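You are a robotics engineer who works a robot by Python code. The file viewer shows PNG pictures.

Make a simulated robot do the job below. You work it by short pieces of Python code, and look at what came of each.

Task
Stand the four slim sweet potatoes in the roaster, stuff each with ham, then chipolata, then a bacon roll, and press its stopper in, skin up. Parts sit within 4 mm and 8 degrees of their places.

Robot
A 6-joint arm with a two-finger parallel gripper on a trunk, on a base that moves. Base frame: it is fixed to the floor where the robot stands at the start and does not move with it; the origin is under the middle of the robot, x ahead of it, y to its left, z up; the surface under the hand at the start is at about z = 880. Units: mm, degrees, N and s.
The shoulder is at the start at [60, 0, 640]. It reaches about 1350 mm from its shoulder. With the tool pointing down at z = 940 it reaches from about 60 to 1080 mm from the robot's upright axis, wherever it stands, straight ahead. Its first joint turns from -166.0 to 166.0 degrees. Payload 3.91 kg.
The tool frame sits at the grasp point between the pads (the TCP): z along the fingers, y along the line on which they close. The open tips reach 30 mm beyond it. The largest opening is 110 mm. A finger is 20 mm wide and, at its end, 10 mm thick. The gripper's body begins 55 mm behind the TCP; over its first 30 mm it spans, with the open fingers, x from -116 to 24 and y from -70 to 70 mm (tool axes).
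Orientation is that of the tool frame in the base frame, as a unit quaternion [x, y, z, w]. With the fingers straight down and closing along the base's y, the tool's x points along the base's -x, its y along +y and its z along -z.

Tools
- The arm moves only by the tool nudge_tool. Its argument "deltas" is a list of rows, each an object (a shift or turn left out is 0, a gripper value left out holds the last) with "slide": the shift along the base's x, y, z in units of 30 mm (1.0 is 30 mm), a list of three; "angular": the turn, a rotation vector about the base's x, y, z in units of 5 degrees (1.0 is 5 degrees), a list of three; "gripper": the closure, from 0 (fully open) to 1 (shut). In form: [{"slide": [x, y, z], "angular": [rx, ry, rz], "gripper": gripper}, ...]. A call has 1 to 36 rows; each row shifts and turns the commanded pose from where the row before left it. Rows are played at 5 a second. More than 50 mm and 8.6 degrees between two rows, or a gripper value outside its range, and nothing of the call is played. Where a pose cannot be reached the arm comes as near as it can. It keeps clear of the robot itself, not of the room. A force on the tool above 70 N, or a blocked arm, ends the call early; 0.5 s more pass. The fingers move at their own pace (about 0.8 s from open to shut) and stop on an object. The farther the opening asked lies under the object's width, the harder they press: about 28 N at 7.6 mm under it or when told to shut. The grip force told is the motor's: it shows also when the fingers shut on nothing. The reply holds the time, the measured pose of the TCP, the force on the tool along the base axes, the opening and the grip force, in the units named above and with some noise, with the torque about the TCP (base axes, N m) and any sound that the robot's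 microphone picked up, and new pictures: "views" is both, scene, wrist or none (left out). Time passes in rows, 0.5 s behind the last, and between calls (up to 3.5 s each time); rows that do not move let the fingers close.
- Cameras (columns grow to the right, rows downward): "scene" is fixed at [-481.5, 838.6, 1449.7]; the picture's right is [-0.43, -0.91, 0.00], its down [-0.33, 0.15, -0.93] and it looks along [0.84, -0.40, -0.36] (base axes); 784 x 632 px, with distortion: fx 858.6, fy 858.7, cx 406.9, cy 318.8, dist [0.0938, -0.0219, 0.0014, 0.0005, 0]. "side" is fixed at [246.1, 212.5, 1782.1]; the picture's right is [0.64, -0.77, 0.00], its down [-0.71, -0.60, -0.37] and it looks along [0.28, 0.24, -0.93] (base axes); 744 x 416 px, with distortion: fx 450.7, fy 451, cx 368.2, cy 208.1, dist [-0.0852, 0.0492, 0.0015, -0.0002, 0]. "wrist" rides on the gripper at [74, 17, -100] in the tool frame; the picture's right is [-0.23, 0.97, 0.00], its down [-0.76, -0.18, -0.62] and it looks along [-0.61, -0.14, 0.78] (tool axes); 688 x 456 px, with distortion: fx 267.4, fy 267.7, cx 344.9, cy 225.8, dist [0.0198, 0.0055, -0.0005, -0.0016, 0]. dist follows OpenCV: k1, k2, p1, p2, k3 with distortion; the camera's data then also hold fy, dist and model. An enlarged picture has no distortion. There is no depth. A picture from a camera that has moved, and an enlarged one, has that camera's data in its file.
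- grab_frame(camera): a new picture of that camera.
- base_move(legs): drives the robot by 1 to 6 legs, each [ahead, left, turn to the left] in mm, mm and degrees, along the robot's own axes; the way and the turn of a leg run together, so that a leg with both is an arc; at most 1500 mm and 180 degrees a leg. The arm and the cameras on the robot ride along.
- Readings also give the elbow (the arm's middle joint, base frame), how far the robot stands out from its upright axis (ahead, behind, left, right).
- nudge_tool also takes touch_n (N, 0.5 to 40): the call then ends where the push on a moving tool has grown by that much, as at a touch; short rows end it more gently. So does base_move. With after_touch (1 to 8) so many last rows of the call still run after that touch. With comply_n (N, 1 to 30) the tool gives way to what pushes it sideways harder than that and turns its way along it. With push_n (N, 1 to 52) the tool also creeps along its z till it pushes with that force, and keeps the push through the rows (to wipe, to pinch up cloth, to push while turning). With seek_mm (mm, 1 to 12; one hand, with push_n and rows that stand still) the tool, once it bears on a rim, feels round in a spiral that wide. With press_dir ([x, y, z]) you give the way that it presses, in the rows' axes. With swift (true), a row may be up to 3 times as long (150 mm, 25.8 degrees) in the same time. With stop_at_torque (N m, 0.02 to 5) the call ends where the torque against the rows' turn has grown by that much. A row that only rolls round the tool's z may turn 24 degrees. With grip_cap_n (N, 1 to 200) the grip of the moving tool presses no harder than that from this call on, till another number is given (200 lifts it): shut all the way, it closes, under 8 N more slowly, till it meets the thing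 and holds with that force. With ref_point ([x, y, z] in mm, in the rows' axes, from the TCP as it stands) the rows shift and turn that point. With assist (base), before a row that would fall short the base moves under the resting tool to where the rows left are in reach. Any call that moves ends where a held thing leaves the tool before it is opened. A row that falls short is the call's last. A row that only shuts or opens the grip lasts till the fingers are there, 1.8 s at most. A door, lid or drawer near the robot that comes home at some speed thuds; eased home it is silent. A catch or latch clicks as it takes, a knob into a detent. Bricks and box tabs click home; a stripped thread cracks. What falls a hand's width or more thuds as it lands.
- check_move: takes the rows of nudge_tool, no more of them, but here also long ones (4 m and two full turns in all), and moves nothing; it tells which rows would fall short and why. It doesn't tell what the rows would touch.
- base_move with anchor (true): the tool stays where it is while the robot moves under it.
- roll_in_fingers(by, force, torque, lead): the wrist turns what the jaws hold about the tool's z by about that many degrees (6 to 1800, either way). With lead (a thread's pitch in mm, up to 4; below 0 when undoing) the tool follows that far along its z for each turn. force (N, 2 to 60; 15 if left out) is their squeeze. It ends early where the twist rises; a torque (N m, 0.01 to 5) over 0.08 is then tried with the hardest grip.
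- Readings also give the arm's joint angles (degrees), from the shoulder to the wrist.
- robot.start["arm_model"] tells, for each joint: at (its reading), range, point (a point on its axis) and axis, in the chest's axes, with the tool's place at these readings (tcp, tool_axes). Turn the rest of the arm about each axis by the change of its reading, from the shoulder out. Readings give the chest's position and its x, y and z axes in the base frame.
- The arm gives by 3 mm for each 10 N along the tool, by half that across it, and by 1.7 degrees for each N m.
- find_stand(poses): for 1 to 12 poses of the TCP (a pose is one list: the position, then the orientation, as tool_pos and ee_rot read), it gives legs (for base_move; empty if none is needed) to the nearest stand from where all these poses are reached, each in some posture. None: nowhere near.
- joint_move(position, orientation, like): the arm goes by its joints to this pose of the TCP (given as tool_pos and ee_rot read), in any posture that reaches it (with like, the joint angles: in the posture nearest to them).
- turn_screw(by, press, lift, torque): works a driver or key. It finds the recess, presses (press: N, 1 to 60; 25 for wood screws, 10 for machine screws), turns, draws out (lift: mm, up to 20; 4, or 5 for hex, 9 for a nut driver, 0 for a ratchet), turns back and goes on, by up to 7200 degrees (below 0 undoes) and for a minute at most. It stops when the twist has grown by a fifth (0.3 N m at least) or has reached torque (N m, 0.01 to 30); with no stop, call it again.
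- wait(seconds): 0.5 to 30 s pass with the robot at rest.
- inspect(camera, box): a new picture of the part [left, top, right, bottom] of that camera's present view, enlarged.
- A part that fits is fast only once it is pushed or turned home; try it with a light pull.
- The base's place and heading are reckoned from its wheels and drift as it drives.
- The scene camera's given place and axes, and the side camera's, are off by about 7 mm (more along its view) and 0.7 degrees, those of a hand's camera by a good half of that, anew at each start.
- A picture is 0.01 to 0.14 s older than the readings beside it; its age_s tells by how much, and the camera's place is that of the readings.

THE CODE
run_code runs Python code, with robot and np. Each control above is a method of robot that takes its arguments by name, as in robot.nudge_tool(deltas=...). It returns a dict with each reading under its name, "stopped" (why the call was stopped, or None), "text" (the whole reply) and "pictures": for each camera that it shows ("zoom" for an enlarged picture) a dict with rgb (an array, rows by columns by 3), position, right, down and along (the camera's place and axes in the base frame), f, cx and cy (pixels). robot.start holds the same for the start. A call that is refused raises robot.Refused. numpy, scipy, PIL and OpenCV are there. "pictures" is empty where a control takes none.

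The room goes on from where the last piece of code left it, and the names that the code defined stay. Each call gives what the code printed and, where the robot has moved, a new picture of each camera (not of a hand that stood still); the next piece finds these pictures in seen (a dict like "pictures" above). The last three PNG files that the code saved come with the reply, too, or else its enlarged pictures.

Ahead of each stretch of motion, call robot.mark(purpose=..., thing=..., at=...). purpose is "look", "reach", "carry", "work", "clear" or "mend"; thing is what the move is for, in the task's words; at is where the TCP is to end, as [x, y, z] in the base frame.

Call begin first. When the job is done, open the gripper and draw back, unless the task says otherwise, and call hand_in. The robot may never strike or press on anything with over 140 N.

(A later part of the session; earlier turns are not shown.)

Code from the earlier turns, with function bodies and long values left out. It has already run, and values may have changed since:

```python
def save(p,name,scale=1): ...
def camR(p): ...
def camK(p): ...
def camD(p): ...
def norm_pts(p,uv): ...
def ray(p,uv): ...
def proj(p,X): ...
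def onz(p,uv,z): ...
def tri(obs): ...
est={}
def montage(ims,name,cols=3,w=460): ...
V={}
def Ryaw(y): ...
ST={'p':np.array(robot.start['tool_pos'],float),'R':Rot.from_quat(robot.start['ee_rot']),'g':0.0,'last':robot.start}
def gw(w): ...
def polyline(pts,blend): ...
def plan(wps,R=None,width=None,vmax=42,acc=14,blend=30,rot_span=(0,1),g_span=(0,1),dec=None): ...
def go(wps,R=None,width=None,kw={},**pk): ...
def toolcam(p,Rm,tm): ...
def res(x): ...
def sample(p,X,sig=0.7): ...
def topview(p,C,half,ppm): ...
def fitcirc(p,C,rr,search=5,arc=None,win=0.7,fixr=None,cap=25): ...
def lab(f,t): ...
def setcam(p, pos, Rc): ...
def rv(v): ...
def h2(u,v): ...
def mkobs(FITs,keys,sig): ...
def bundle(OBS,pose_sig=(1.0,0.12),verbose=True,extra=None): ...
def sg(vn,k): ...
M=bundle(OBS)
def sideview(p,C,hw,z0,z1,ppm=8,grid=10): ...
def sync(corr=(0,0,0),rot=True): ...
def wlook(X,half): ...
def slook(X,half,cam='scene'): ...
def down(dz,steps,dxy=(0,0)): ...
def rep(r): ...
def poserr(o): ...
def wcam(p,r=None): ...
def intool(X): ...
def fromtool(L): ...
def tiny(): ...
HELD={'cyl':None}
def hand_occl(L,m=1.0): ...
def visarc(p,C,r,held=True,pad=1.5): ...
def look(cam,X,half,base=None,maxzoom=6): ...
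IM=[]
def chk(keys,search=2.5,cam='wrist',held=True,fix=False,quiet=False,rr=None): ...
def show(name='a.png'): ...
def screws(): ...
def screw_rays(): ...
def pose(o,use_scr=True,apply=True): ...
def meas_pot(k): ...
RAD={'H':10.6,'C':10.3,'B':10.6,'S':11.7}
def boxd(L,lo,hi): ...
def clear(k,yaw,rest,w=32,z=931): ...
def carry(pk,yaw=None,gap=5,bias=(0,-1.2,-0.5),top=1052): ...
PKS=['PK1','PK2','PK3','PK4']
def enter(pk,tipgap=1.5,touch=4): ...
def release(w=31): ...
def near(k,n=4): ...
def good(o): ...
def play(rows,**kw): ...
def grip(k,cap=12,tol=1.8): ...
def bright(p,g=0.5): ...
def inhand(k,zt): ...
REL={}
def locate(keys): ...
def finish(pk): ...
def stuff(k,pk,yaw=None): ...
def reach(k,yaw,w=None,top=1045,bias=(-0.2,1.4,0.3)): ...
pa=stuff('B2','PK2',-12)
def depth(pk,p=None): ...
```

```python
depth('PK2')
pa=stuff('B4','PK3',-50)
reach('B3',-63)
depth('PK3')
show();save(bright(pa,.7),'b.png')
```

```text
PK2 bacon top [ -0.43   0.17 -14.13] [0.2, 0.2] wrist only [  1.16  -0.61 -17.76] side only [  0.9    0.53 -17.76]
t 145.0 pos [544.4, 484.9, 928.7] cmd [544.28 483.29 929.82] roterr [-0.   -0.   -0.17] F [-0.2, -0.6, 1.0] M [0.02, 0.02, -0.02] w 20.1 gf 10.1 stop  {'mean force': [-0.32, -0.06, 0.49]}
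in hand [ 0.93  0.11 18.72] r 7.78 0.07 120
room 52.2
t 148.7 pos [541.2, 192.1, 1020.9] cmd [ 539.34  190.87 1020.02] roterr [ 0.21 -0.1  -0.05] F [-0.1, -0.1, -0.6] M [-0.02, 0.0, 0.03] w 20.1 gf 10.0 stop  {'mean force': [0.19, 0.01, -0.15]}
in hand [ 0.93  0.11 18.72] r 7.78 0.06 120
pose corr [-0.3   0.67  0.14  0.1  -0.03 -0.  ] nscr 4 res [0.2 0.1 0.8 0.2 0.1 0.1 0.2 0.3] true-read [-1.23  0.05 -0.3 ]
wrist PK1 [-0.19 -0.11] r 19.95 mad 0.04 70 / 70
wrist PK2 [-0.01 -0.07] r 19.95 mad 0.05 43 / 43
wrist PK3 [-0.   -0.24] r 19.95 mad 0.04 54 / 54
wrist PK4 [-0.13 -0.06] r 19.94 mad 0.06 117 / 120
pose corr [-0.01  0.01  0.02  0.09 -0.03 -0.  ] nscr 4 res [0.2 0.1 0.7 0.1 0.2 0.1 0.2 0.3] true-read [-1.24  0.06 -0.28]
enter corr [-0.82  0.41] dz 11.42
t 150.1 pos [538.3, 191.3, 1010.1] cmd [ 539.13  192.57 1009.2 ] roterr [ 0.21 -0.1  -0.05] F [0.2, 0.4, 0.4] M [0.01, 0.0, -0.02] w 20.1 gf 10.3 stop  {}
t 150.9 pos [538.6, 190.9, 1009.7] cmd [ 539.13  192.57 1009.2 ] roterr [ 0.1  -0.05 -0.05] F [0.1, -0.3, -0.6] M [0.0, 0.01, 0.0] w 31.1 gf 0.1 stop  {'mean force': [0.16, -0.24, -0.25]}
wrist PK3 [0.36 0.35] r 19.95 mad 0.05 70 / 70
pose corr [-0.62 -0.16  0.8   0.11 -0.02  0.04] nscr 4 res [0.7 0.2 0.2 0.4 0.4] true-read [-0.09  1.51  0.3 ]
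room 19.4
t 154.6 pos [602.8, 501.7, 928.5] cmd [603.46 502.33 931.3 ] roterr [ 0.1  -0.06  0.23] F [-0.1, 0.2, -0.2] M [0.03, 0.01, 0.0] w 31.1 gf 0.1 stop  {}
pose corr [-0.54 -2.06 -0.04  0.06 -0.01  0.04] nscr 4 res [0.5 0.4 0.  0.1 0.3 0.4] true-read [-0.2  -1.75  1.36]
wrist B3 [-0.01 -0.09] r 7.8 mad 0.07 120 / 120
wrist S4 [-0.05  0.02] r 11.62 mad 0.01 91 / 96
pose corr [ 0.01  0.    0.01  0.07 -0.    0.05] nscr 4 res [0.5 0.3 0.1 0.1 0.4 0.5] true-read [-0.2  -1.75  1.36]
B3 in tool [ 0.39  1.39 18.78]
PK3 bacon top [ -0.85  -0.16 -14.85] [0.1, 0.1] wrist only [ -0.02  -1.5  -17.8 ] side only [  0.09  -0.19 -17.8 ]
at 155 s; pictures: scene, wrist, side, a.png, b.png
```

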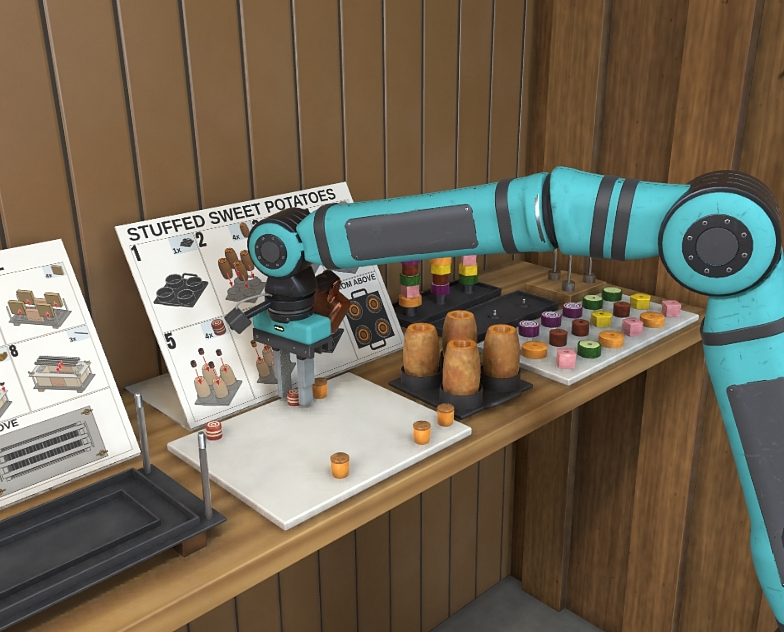

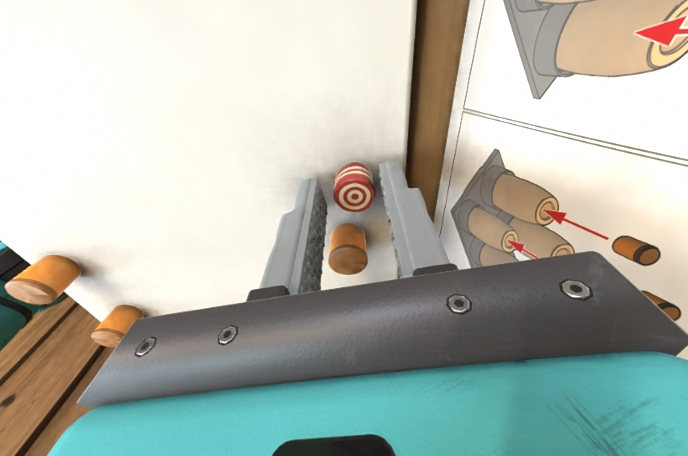

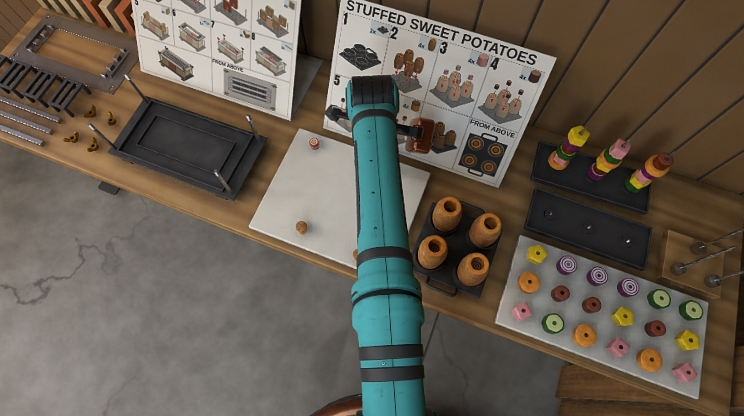

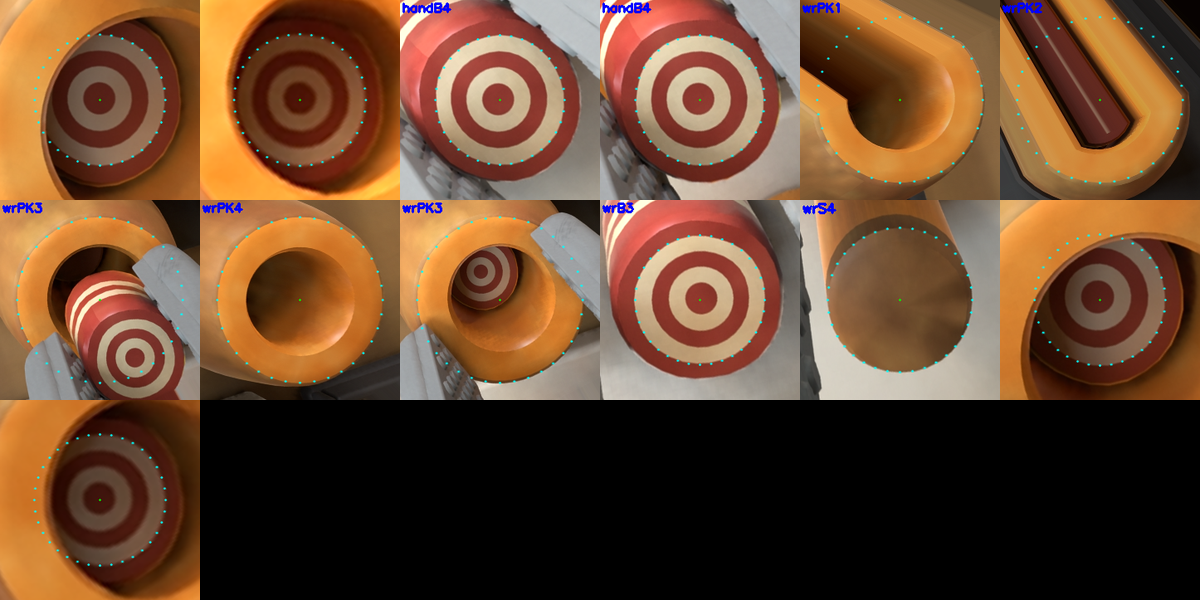

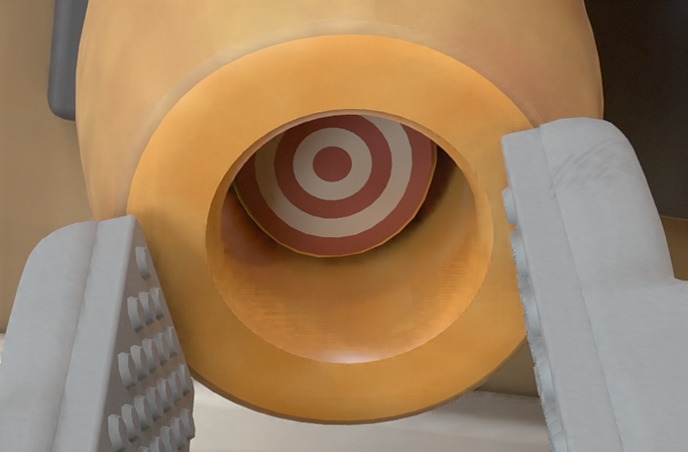

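```python
pa=stuff('B3','PK4')
reach('B1',-63,bias=(-0.2,1.8,0.8))
depth('PK4')
show();save(bright(pa,.7),'b.png')
```

```text
t 155.7 pos [602.9, 502.2, 928.4] cmd [602.6  499.95 929.86] roterr [-0.2   0.12  0.23] F [-0.6, -0.4, -0.9] M [0.02, -0.02, 0.01] w 19.9 gf 9.5 stop  {'mean force': [0.08, -0.2, 0.01]}
in hand [ 0.01 -0.33 18.78] r 7.84 0.08 120
room 21.2
t 159.3 pos [623.1, 221.3, 1020.0] cmd [ 619.96  218.37 1019.97] roterr [-0.04  0.16  0.23] F [0.3, 0.6, -0.4] M [0.0, -0.02, -0.02] w 19.9 gf 9.6 stop  {'mean force': [0.05, 0.01, 0.1]}
in hand [ 0.   -0.33 18.78] r 7.84 0.08 120
pose corr [ 0.57  1.63  0.37 -0.03  0.02  0.02] nscr 4 res [0.5 0.6 0.5 0.3 0.3 0.2 0.4 0.6] true-read [-1.    0.17  0.35]
wrist PK1 [0.14 0.04] r 19.95 mad 0.04 49 / 49
wrist PK2 [0.03 0.18] r 19.95 mad 0.07 55 / 57
wrist PK3 [0.12 0.12] r 19.96 mad 0.05 99 / 120
wrist PK4 [0.03 0.02] r 19.95 mad 0.03 49 / 49
pose corr [-0.04 -0.01 -0.02 -0.04  0.03  0.04] nscr 4 res [0.2 0.4 0.3 0.2 0.3 0.2 0.2 0.3] true-read [-1.04  0.15  0.33]
enter corr [-2.31 -1.38] dz 11.23
t 160.8 pos [619.0, 220.9, 1010.3] cmd [ 619.76  220.08 1009.1 ] roterr [-0.04  0.16  0.23] F [0.3, 0.4, -0.7] M [0.02, 0.01, 0.02] w 19.9 gf 9.9 stop  {}
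t 161.4 pos [619.6, 221.1, 1008.7] cmd [ 619.76  220.08 1009.1 ] roterr [-0.2   0.12  0.23] F [-0.4, 0.2, 0.7] M [0.03, 0.03, -0.03] w 30.9 gf 0.2 stop  {'mean force': [-0.34, 0.07, -0.02]}
wrist PK4 [ 1.51 -0.61] r 19.95 mad 0.04 60 / 67
pose corr [-1.47  0.79  0.25 -0.05  0.08  0.03] nscr 4 res [0.2 0.6 0.2 0.3 0.4] true-read [-1.31 -0.23  0.66]
room 21.1
t 165.3 pos [558.4, 629.8, 934.1] cmd [557.41 630.86 931.8 ] roterr [-0.06 -0.1   0.17] F [-1.8, 0.0, -1.3] M [0.0, -0.01, -0.01] w 30.9 gf 0.0 stop  {}
pose corr [-0.21 -2.77  1.27 -0.05 -0.25  0.21] nscr 3 res [1.3 1.3 0.8 0.8 1. ] true-read [-0.71 -2.24  0.12]
wrist B1 [-0.    0.15] r 7.86 mad 0.07 120 / 120
wrist S1 [-1.7  -0.68] r 11.8 mad 0.03 97 / 120
pose corr [ 0.18 -0.78 -1.    0.04  0.01  0.09] nscr 4 res [0.3 0.1 0.2 0.  0.3 0.3] true-read [-0.52 -3.02 -0.88]
B1 in tool [ 2.15  0.8  22.16]
PK4 bacon top [  1.29  -1.31 -15.25] [0.1, 0.1] wrist only [  1.57  -2.47 -17.7 ] side only [  2.54  -1.35 -17.7 ]
at 165 s; pictures: scene, wrist, side, a.png, b.png
```

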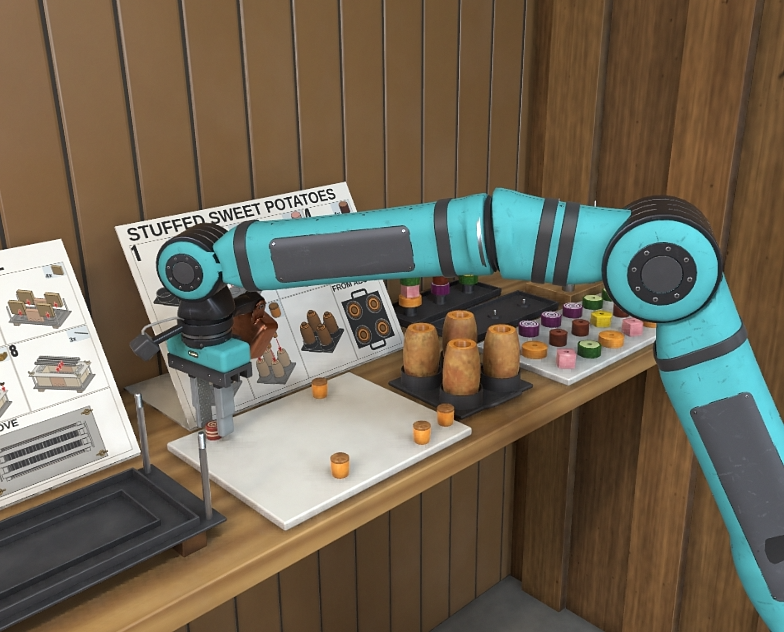

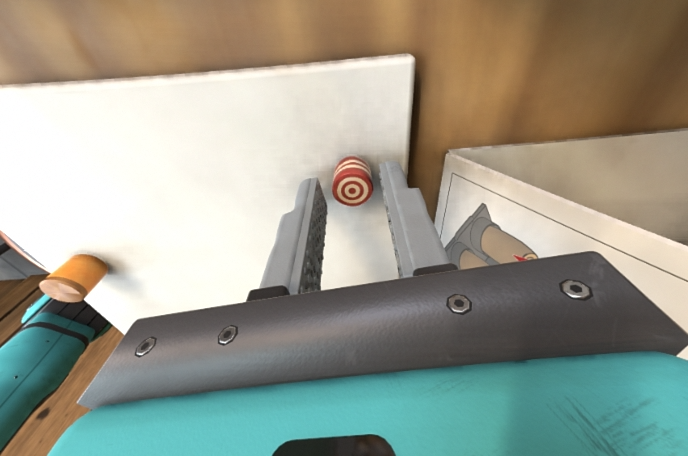

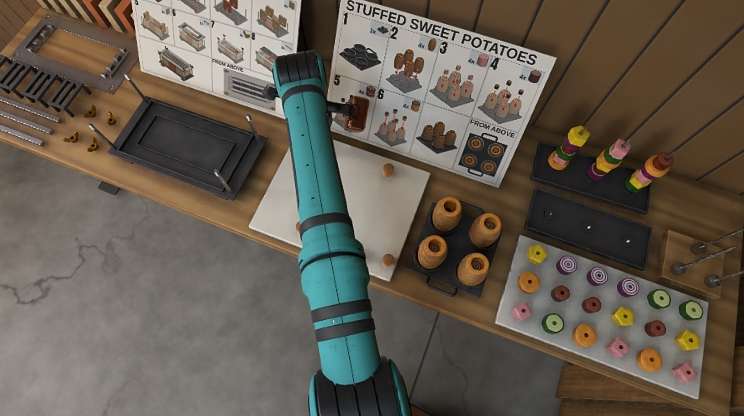

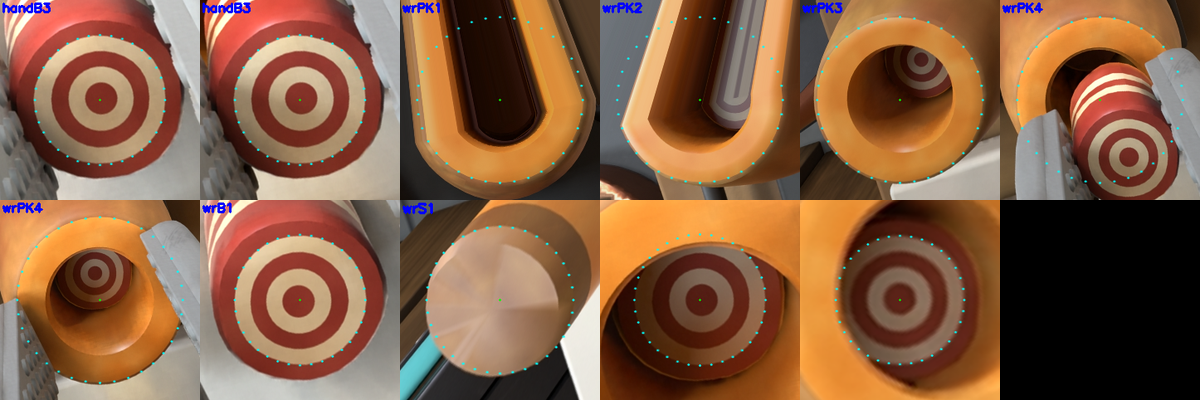

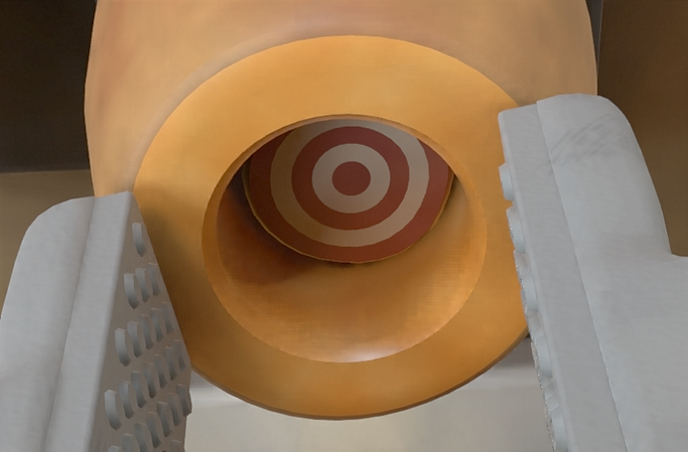

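```python
for k in ('K1','K4'): meas_pot(k)
pa=stuff('B1','PK1',-55)
reach('S3',-48,w=35,bias=(-0.2,1.3,0.9))
show();save(bright(pa,.7),'b.png');save(slook(est['S3'],25),'c.png')
```

```text
PK1 [597.95 299.08 976.8 ] [0.0, 0.0] off cup [ 1.62 -0.08] 20.0 20.01
PK4 [619.48 219.92 976.69] [0.0, 0.0] off cup [-1.22  1.72] 20.01 19.96
t 166.5 pos [558.5, 631.7, 931.7] cmd [557.66 628.6  931.44] roterr [-0.2   0.12  0.33] F [0.1, 0.2, 0.5] M [0.0, 0.0, 0.02] w 20.0 gf 10.3 stop  {'mean force': [-0.4, -0.08, 0.44]}
in hand [-0.51  0.2  20.38] r 7.83 0.07 120
room 22.7
t 170.0 pos [598.7, 300.2, 1021.0] cmd [ 597.69  297.69 1021.65] roterr [-0.11 -0.2   0.23] F [0.1, -0.1, 0.1] M [0.0, -0.04, 0.0] w 20.0 gf 10.9 stop  {'mean force': [0.27, 0.02, -0.35]}
in hand [-0.55  0.19 20.38] r 7.83 0.06 120
pose corr [ 0.12  2.03 -0.82  0.02 -0.02  0.01] nscr 4 res [0.6 0.8 0.3 0.3 0.2 0.2 0.2] true-read [-0.39  0.77 -0.5 ]
wrist PK1 [ 0.18 -0.21] r 19.95 mad 0.05 47 / 47
wrist PK2 [-0.2  -0.13] r 20.02 mad 0.04 116 / 120
wrist PK3 [-0.01 -0.01] r 19.97 mad 0.07 116 / 120
wrist PK4 [-0.28  0.05] r 19.95 mad 0.04 29 / 30
pose corr [-0.04  0.08 -0.04  0.   -0.02  0.03] nscr 4 res [0.8 0.9 0.4 0.3 0.2 0.1 0.3] true-read [-0.42  0.85 -0.54]
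enter corr [-0.79 -1.65] dz 11.26
t 171.4 pos [597.7, 299.6, 1008.9] cmd [ 597.48  299.4  1009.2 ] roterr [ 0.05 -0.15  0.08] F [0.0, 0.1, 0.3] M [-0.01, 0.03, 0.0] w 20.0 gf 10.4 stop  {}
t 171.9 pos [597.6, 299.1, 1009.4] cmd [ 597.48  299.4  1009.2 ] roterr [-0.05 -0.1   0.08] F [0.3, -0.5, 0.1] M [-0.02, -0.02, 0.0] w 31.3 gf 0.0 stop  {'mean force': [0.01, -0.09, 0.21]}
wrist PK1 [1.37 0.91] r 19.95 mad 0.11 66 / 67
pose corr [-1.4  -0.81  0.2  -0.    0.01  0.02] nscr 4 res [0.1 0.2 0.1 0.1 0.2] true-read [-1.51 -0.5   0.  ]
room 122.6
t 174.5 pos [454.6, 335.7, 939.7] cmd [453.77 334.95 938.9 ] roterr [-0.1   0.05  0.1 ] F [-0.3, 0.4, 1.5] M [-0.06, -0.12, -0.01] w 35.1 gf 0.0 stop  {}
pose corr [ 0.35 -0.63  0.74 -0.28  0.02  0.  ] nscr 4 res [2.2 0.5 0.5 0.5 0.3 0.3] true-read [-0.07 -1.    0.34]
wrist S3 [ 0.32 -0.05] r 11.65 mad 0.04 106 / 120
wrist S2 [0.11 0.02] r 11.68 mad 0.02 120 / 120
pose corr [-0.11  0.13 -0.08 -0.18  0.11 -0.02] nscr 4 res [0.7 0.6 0.2 0.3 1.1 0.1] true-read [-0.18 -0.87  0.26]
S3 in tool [-0.57 -1.12 23.91]
at 175 s; pictures: scene, wrist, side, a.png, b.png, c.png
```

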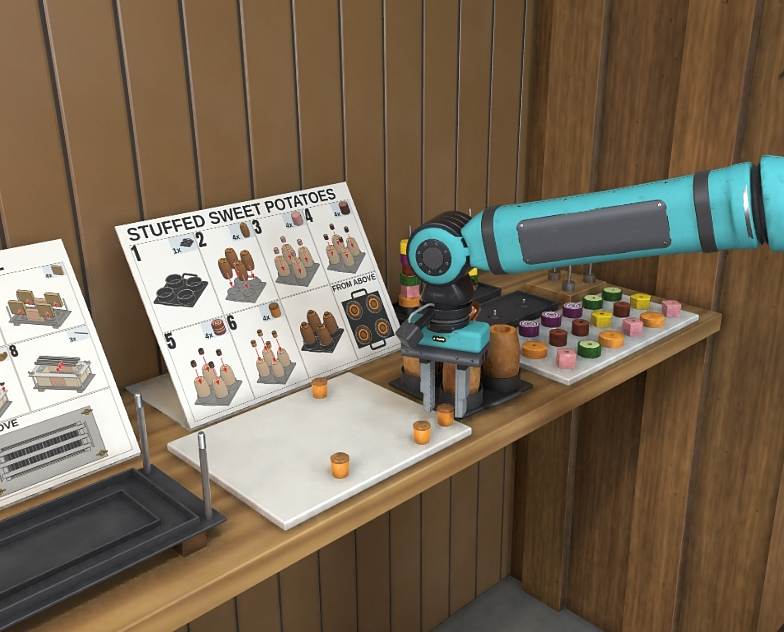

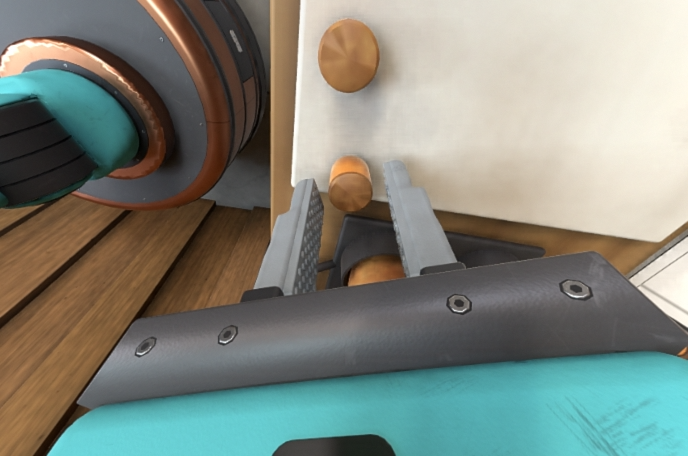

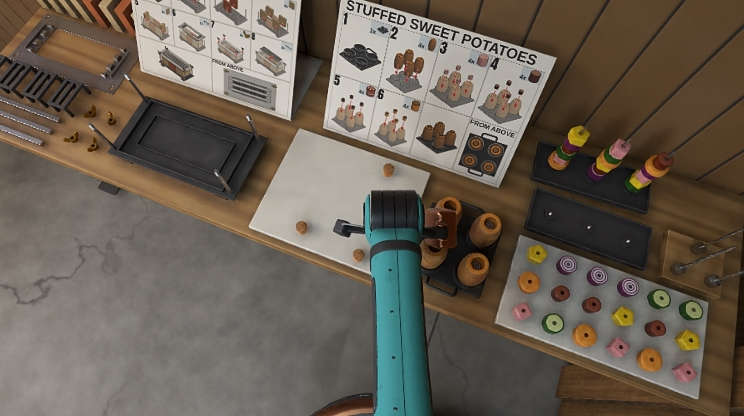

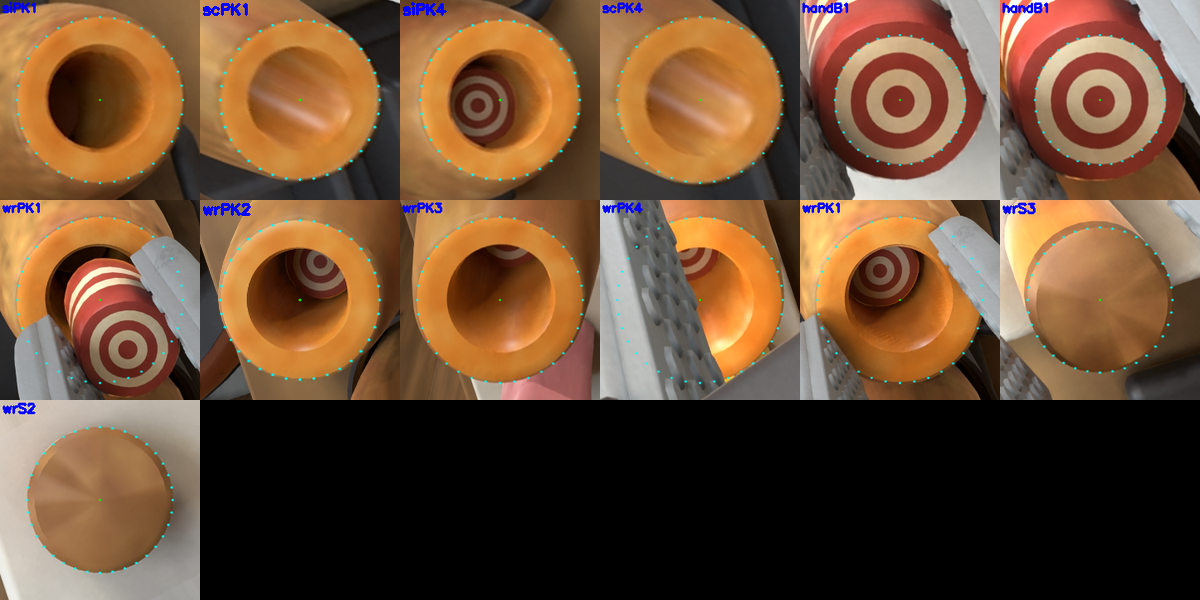

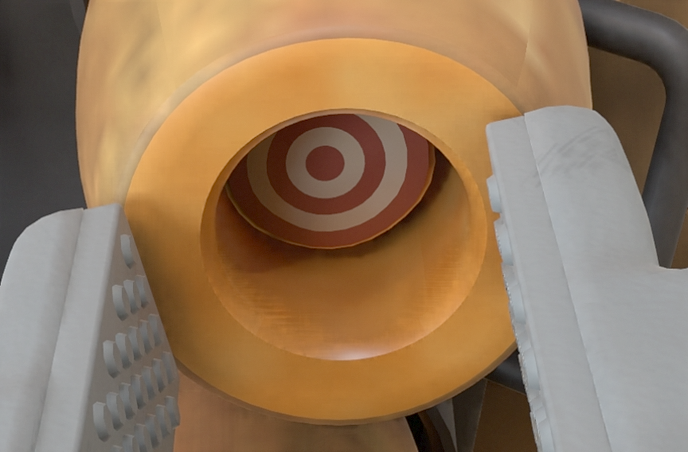

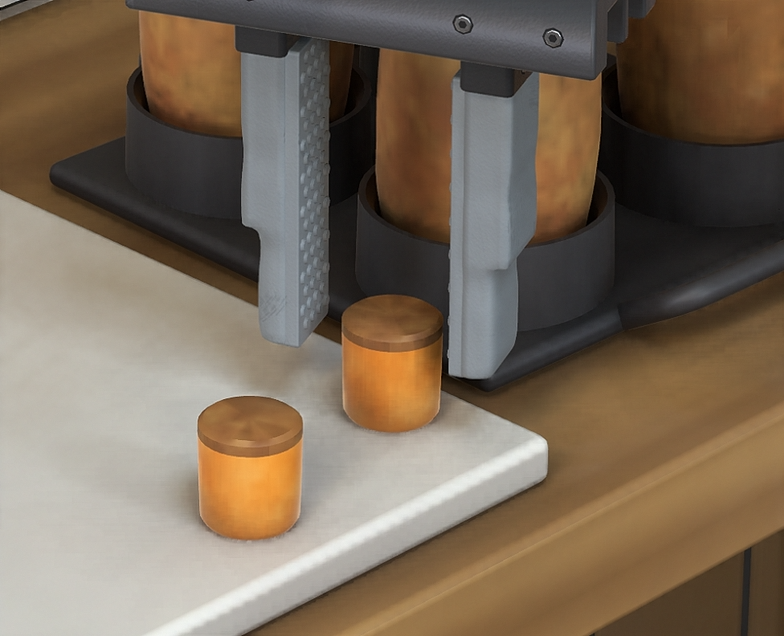

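```python
def gripS(k):
    d=np.r_[est[k][:2],938.2]-ST['p'];rows=[]
    if np.linalg.norm(d[:2])>1.6 or abs(d[2])>1.2: rows.append({'slide':(d*0.85/30).tolist(),'gripper':gw(30)})
    r=play(rows+[{'gripper':gw(13)},{}],grip_cap_n=200)
    assert 18<r['gripper_width']<25,r['gripper_width']
    o=chk(near(k),search=3);pose(good(o))
    HELD.update(k=k,zt=ST['p'][2]-est[k][2],zb=ST['p'][2]-891.6);HELD['cyl']=(RAD[k[0]]+1,HELD['zt']-1,HELD['zb']+1)
    HELD['L']=inhand(k,HELD['zt'])
gripS('S3')
carry('PK3',gap=4,bias=(0,-1.9,0),top=1060)
L=inhand('S3',HELD['zt']);o=locate(PKS);print('bore in tool',intool(est['PK3']),HELD)
show();save(wlook(est['PK3']+[0,0,10],28),'b.png');save(slook(est['PK3']+[0,0,12],25),'c.png')
```

```text
t 175.4 pos [454.9, 335.4, 939.4] cmd [454.04 333.83 938.46] roterr [ 0.12 -0.3  -0.05] F [1.6, 0.9, 4.0] M [-0.07, -0.07, 0.03] w 21.8 gf 24.9 stop  {'mean force': [1.17, 0.13, 3.95]}
wrist S3 [-0.63  0.49] r 11.63 mad 0.09 48 / 64
wrist S2 [-1.   -0.53] r 11.57 mad 0.03 120 / 120
pose corr [ 0.83  0.42  0.6   0.12 -0.08 -0.05] nscr 4 res [0.6 0.3 0.3 0.3 0.5] true-read [-0.04 -1.15 -0.34]
in hand [-0.02 -0.33 23.01] r 11.34 0.08 108
room 187.1
t 178.3 pos [538.7, 192.2, 1027.6] cmd [ 538.85  191.69 1028.26] roterr [ 0.06 -0.15 -0.05] F [0.1, 0.8, -0.3] M [0.01, -0.02, 0.01] w 21.8 gf 24.1 stop  {'mean force': [0.19, -0.47, 0.02]}
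in hand [-0.09 -0.35 23.01] r 11.35 0.08 96
pose corr [ 0.06  0.05 -0.5   0.14 -0.14 -0.09] nscr 4 res [0.4 0.4 0.5 0.3 0.1 0.2 0.3 0.2] true-read [ 0.13 -0.2  -0.17]
wrist PK1 [-0.63 -0.14] r 19.93 mad 0.04 77 / 78
wrist PK2 [-0.27 -0.2 ] r 19.95 mad 0.06 45 / 45
wrist PK3 [-0.06 -0.29] r 19.95 mad 0.04 61 / 61
wrist PK4 [-0.46  0.09] r 19.89 mad 0.07 119 / 120
pose corr [ 0.01 -0.01  0.01  0.15 -0.12 -0.09] nscr 4 res [0.3 0.1 0.8 0.3 0.2 0.1 0.2 0.2] true-read [ 0.15 -0.21 -0.16]
bore in tool [ 1.17  0.74 50.64] {'cyl': (12.7, np.float64(22.007199601118828), np.float64(48.46196845671466)), 'k': 'S3', 'zt': np.float64(23.007199601118828), 'zb': np.float64(47.46196845671466), 'L': array([-0.02, -0.33, 23.01])}
at 178 s; pictures: scene, wrist, side, a.png, b.png, c.png
```

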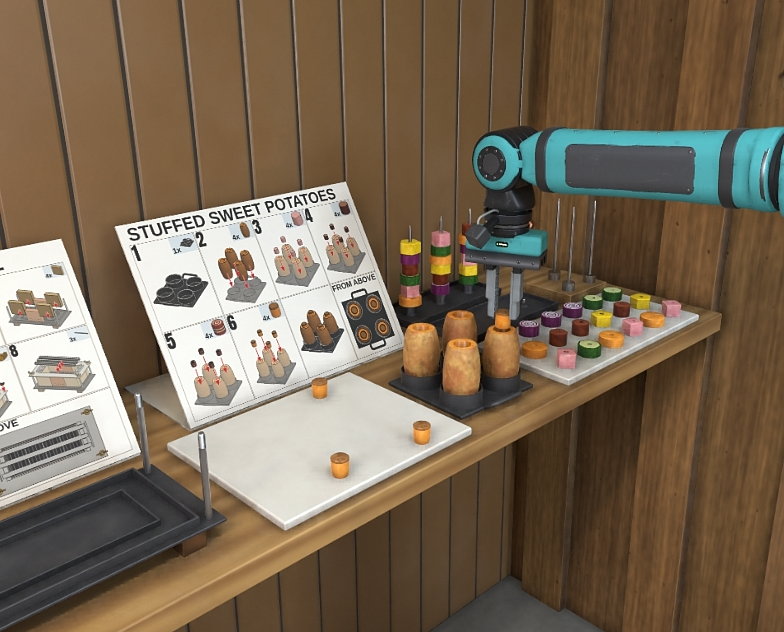

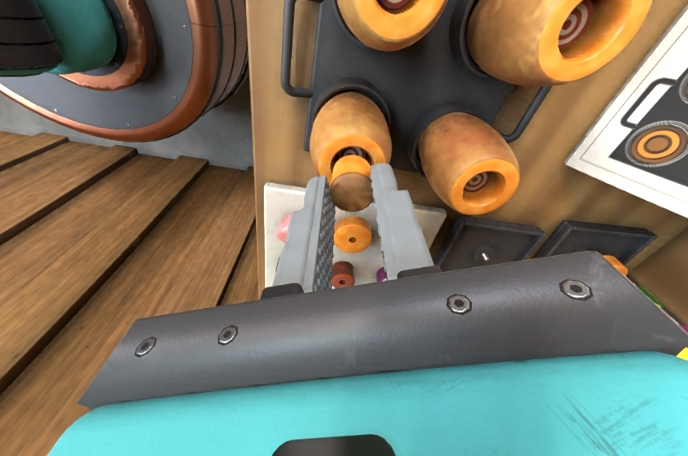

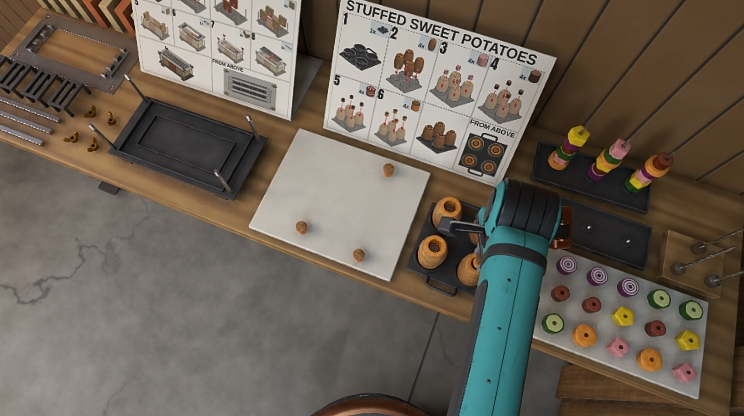

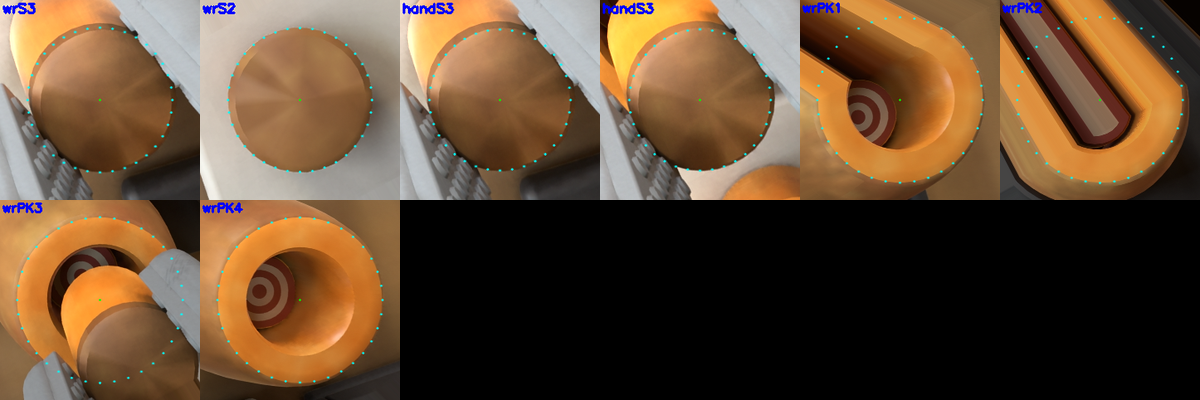

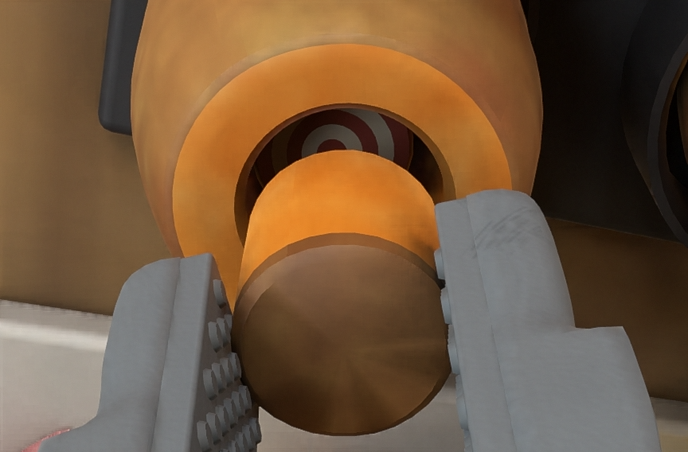

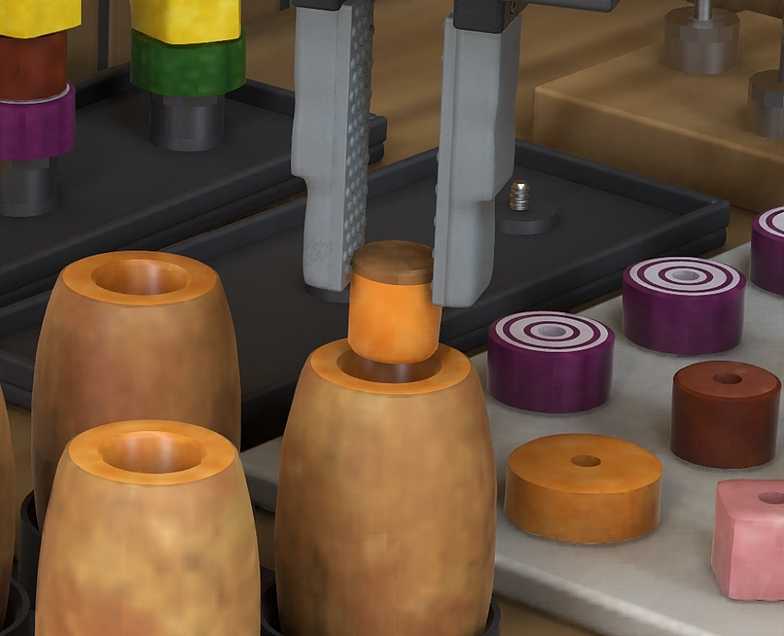

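```python
def stopfit(p,C,search=1.6):
    d=C-p['position'];az=np.degrees(np.arctan2(d[1],d[0]));out=[]
    for dz,r0,a0,hw in ((0,11.63,az,55),(-2.6,11.63,az+180,50),(-23.5,11.15,az+180,60)):
        f=fitcirc(p,C+[0,0,dz],(r0,r0),search=search if dz!=-2.6 else 1.0,arc=[(a0-hw,a0+hw)],cap=60,win=.35,fixr=r0);out.append(f);IM.append(f['img'])
    return out
for k in ('S3','S4'):
    print(k,[(np.round((f['C']-est[k])[:2],2).tolist(),round(f['mad'],2)) for f in stopfit(setcam(V['w1'][k],*M['w1']),est[k])])
p=wlook(fromtool([0,0,33]),22)
F=stopfit(p,fromtool(HELD['L']));print([(np.round(intool(f['C']),2).tolist(),round(f['mad'],2)) for f in F])
print(intool(chk(['PK3'],search=1.4)['PK3']['C']))
show()
```

```text
S3 [([0.07, 0.0], np.float64(0.03)), ([0.11, -0.09], np.float64(0.01)), ([0.14, -0.53], np.float64(0.04))]
S4 [([0.03, -0.01], np.float64(0.01)), ([0.15, 0.01], np.float64(0.0)), ([0.72, 0.0], np.float64(0.0))]
[([-0.17, 0.14, 23.01], np.float64(0.04)), ([-0.4, -0.11, 25.61], np.float64(0.01)), ([-0.64, 0.32, 46.51], np.float64(0.0))]
wrist PK3 [-0.04 -0.3 ] r 19.95 mad 0.04 61 / 61
[ 0.96  0.51 50.64]
at 178 s; pictures: a.png
```

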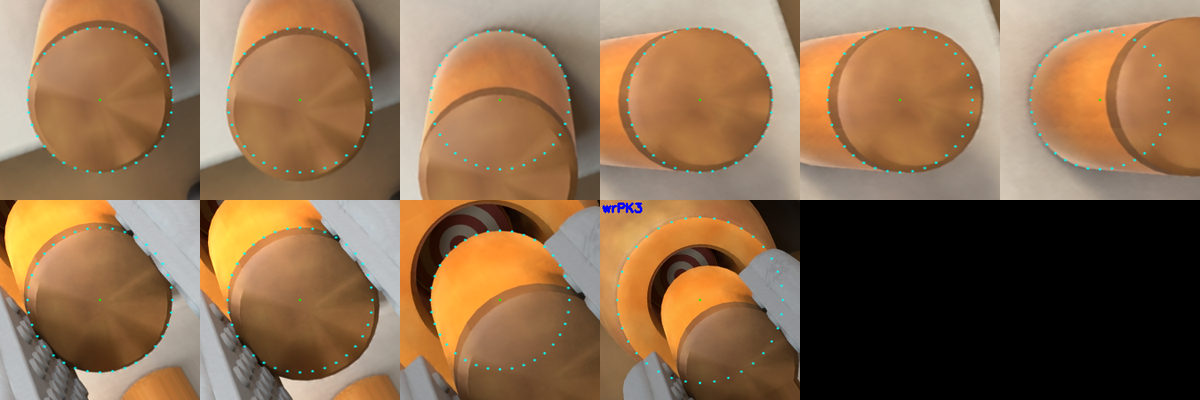

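```python
def stop_in_hand():
    p=wlook(fromtool([0,0,33]),22);F=stopfit(p,fromtool(np.r_[HELD['L'][:2],HELD['zt']]));A=np.array([intool(f['C']) for f in F])+[[0,0,0],[.1,0,0],[.5,0,0]]
    print('stopper',A[:,:2].ravel(),[round(f['mad'],2) for f in F]);return A
def press_rows(d,dz):
    steps=[0.6,1.6];n=int(np.ceil((dz-2.2)/2.2));steps+=[(dz-2.2)/n]*n;fx=[.7,.3]+[0]*n
    return [{'slide':[d[0]*b/30,d[1]*b/30,-a/30]} for a,b in zip(steps,fx)]
robot.mark(purpose='work',thing='stopper',at=[round(float(v),1) for v in est['PK3']+[0,0,32.5]])
d=ST['R'].as_matrix()@np.array([1.15,0.35,0])
r=play(press_rows(d,19),touch_n=10)
def state(pk):
    o=chk([k for k in PKS if k!=pk and k not in DONE],search=3);pose(good(o));f=chk([pk],search=3);
    if pk in f: print('potato moved',(f[pk]['C']-est[pk])[:2],'bore in tool',intool(f[pk]['C']))
    print('depth in',HELD['zb']-intool(est[pk])[2]);stop_in_hand()
    show();save(wlook(est[pk]+[0,0,6],28),'b.png');save(slook(est[pk]+[0,0,5],25),'c.png')
DONE=set()
state('PK3')
```

```text
room 198.5
t 180.6 pos [538.0, 192.4, 1010.3] cmd [ 538.34  193.08 1008.44] roterr [ 0.06 -0.15 -0.05] F [0.0, -0.4, 2.8] M [-0.02, 0.0, 0.0] w 21.8 gf 24.6 stop  {'heard': 'snap'}
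wrist PK1 [-1.05  0.14] r 19.95 mad 0.08 68 / 73
wrist PK2 [0.44 0.36] r 19.95 mad 0.11 47 / 47
wrist PK4 [-1.01  1.09] r 19.63 mad 0.07 120 / 120
pose corr [-0.68 -0.77  1.76  0.13 -0.03 -0.02] nscr 4 res [0.8 0.4 0.7 0.6 0.3 0.2 0.4] true-read [-0.34 -0.1  -0.09]
wrist PK3 [-0.91 -1.48] r 19.95 mad 0.03 39 / 39
potato moved [-0.91 -1.48] bore in tool [-0.35 -0.26 33.4 ]
depth in 14.057074440891483
stopper [-1.19 -1.38 -0.3  -0.11  2.91 -0.42] [np.float64(0.06), np.float64(0.03), np.float64(0.08)]
at 181 s; pictures: scene, wrist, side, a.png, b.png, c.png
```

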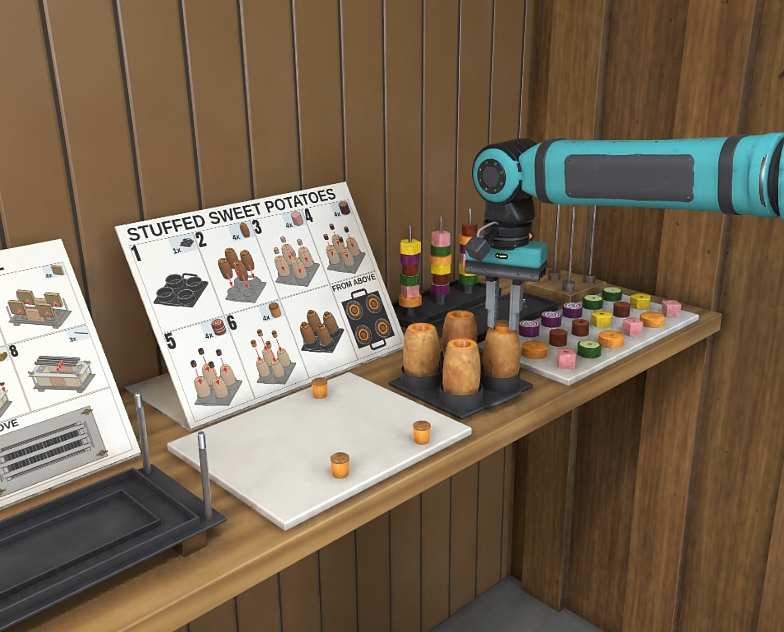

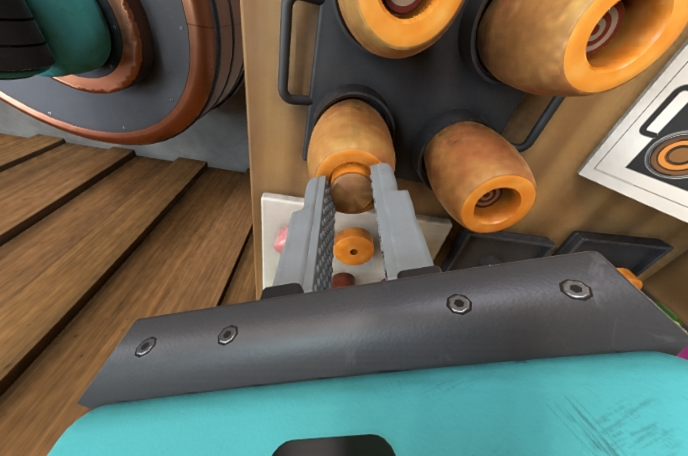

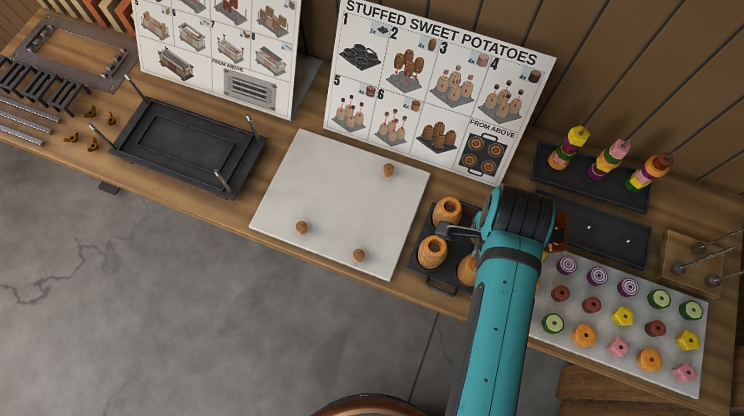

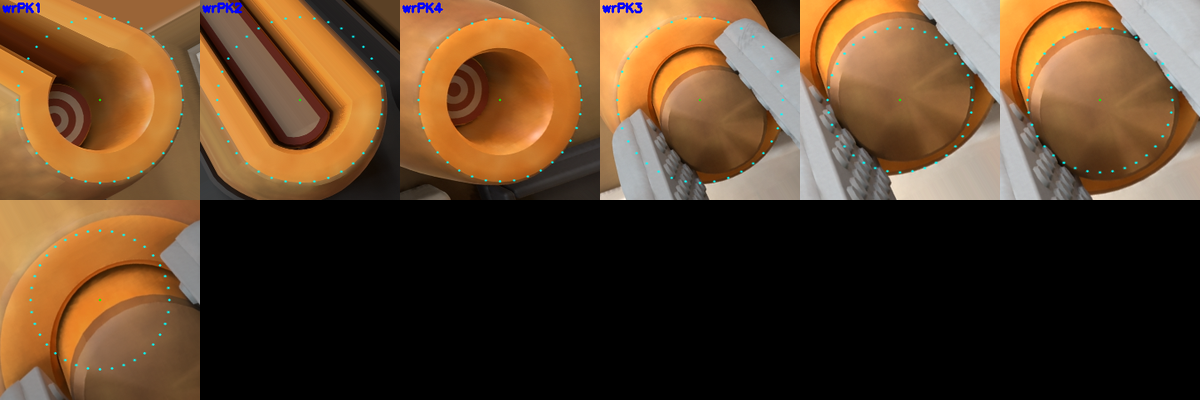

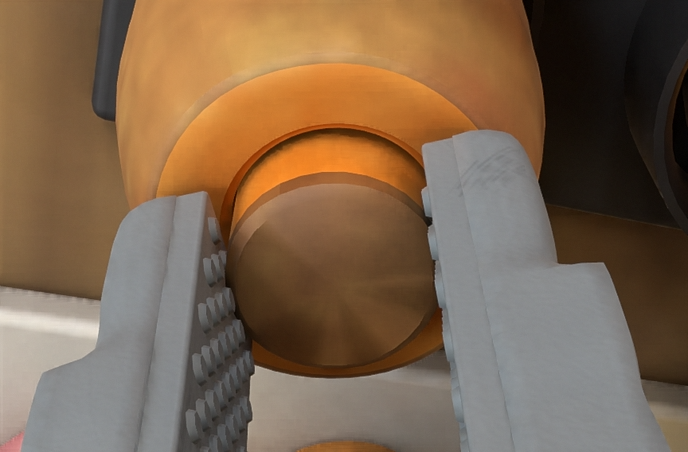

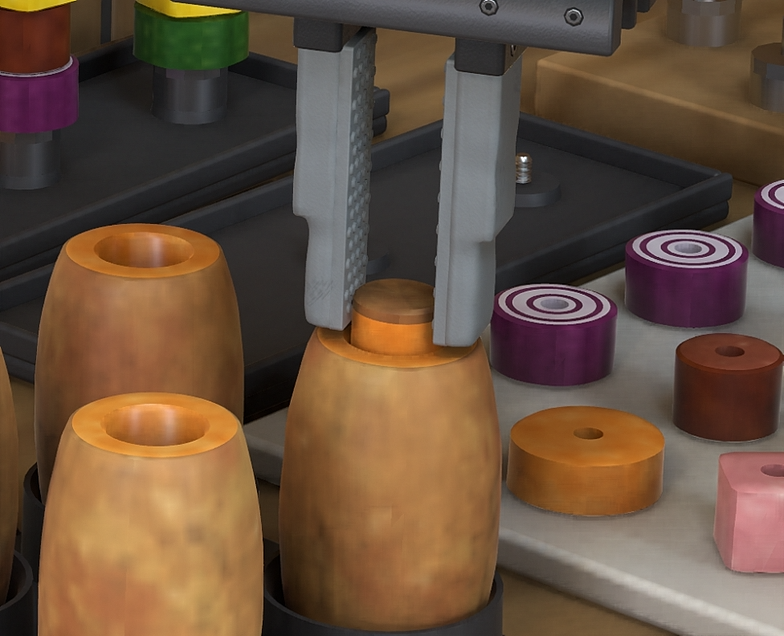

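```python
r=play([{'slide':[0.4/30,0.6/30,-1.5/30]},{'slide':[0.3/30,0.5/30,-1.5/30]},{},{}])
z_press=r['tool_pos'][2]
o=chk(['PK1','PK2','PK4'],search=3.5);c=pose(good(o),apply=False)
r=play([{'slide':[0,0,2.5/30]},{'slide':[0,0,2.5/30]},{'slide':[0,0,1.8/30]},{},{}])
state('PK3')
```

```text
t 181.6 pos [537.7, 193.0, 1008.8] cmd [ 538.36  193.4  1007.21] roterr [ 0.16 -0.2  -0.05] F [1.1, 1.5, 10.9] M [-0.05, 0.03, -0.01] w 21.8 gf 24.9 stop  {'mean force': [0.65, 1.39, 10.1]}
wrist PK1 [-2.44 -0.51] r 19.95 mad 0.11 66 / 73
wrist PK2 [-0.49 -0.09] r 19.95 mad 0.11 48 / 48
wrist PK4 [-2.49  0.71] r 19.54 mad 0.07 118 / 120
pose corr [ 0.55 -0.37  2.04  0.16 -0.03  0.02] nscr 4 res [0.5 0.7 0.3 0.2 0.3 0.3] true-read [1.21 0.03 0.44]
t 182.7 pos [538.3, 193.2, 1009.9] cmd [ 538.36  193.4  1014.01] roterr [ 0.31 -0.14 -0.16] F [-0.6, 0.5, -2.6] M [0.03, 0.01, 0.02] w 21.8 gf 24.9 stop  {'mean force': [0.06, -0.03, -1.87]}
wrist PK1 [2.35 0.65] r 20.49 mad 0.02 80 / 80
wrist PK2 [ 0.91 -0.64] r 19.95 mad 0.02 48 / 48
wrist PK4 [ 3.13 -1.27] r 20.42 mad 0.07 118 / 120
pose corr [-0.74  0.61 -3.11  0.09 -0.14 -0.18] nscr 4 res [1.2 1.6 0.5 0.4 0.3 0.3 0.2] true-read [-0.67  0.81  0.99]
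wrist PK3 [-0.99 -0.38] r 19.95 mad 0.04 37 / 37
potato moved [-0.99 -0.38] bore in tool [-0.77 -0.69 34.09]
depth in 13.37077089167542
stopper [-1.66 -0.83 -0.33 -0.03  2.62 -0.52] [np.float64(0.07), np.float64(0.03), np.float64(0.08)]
at 183 s; pictures: scene, wrist, side, a.png, b.png, c.png
```

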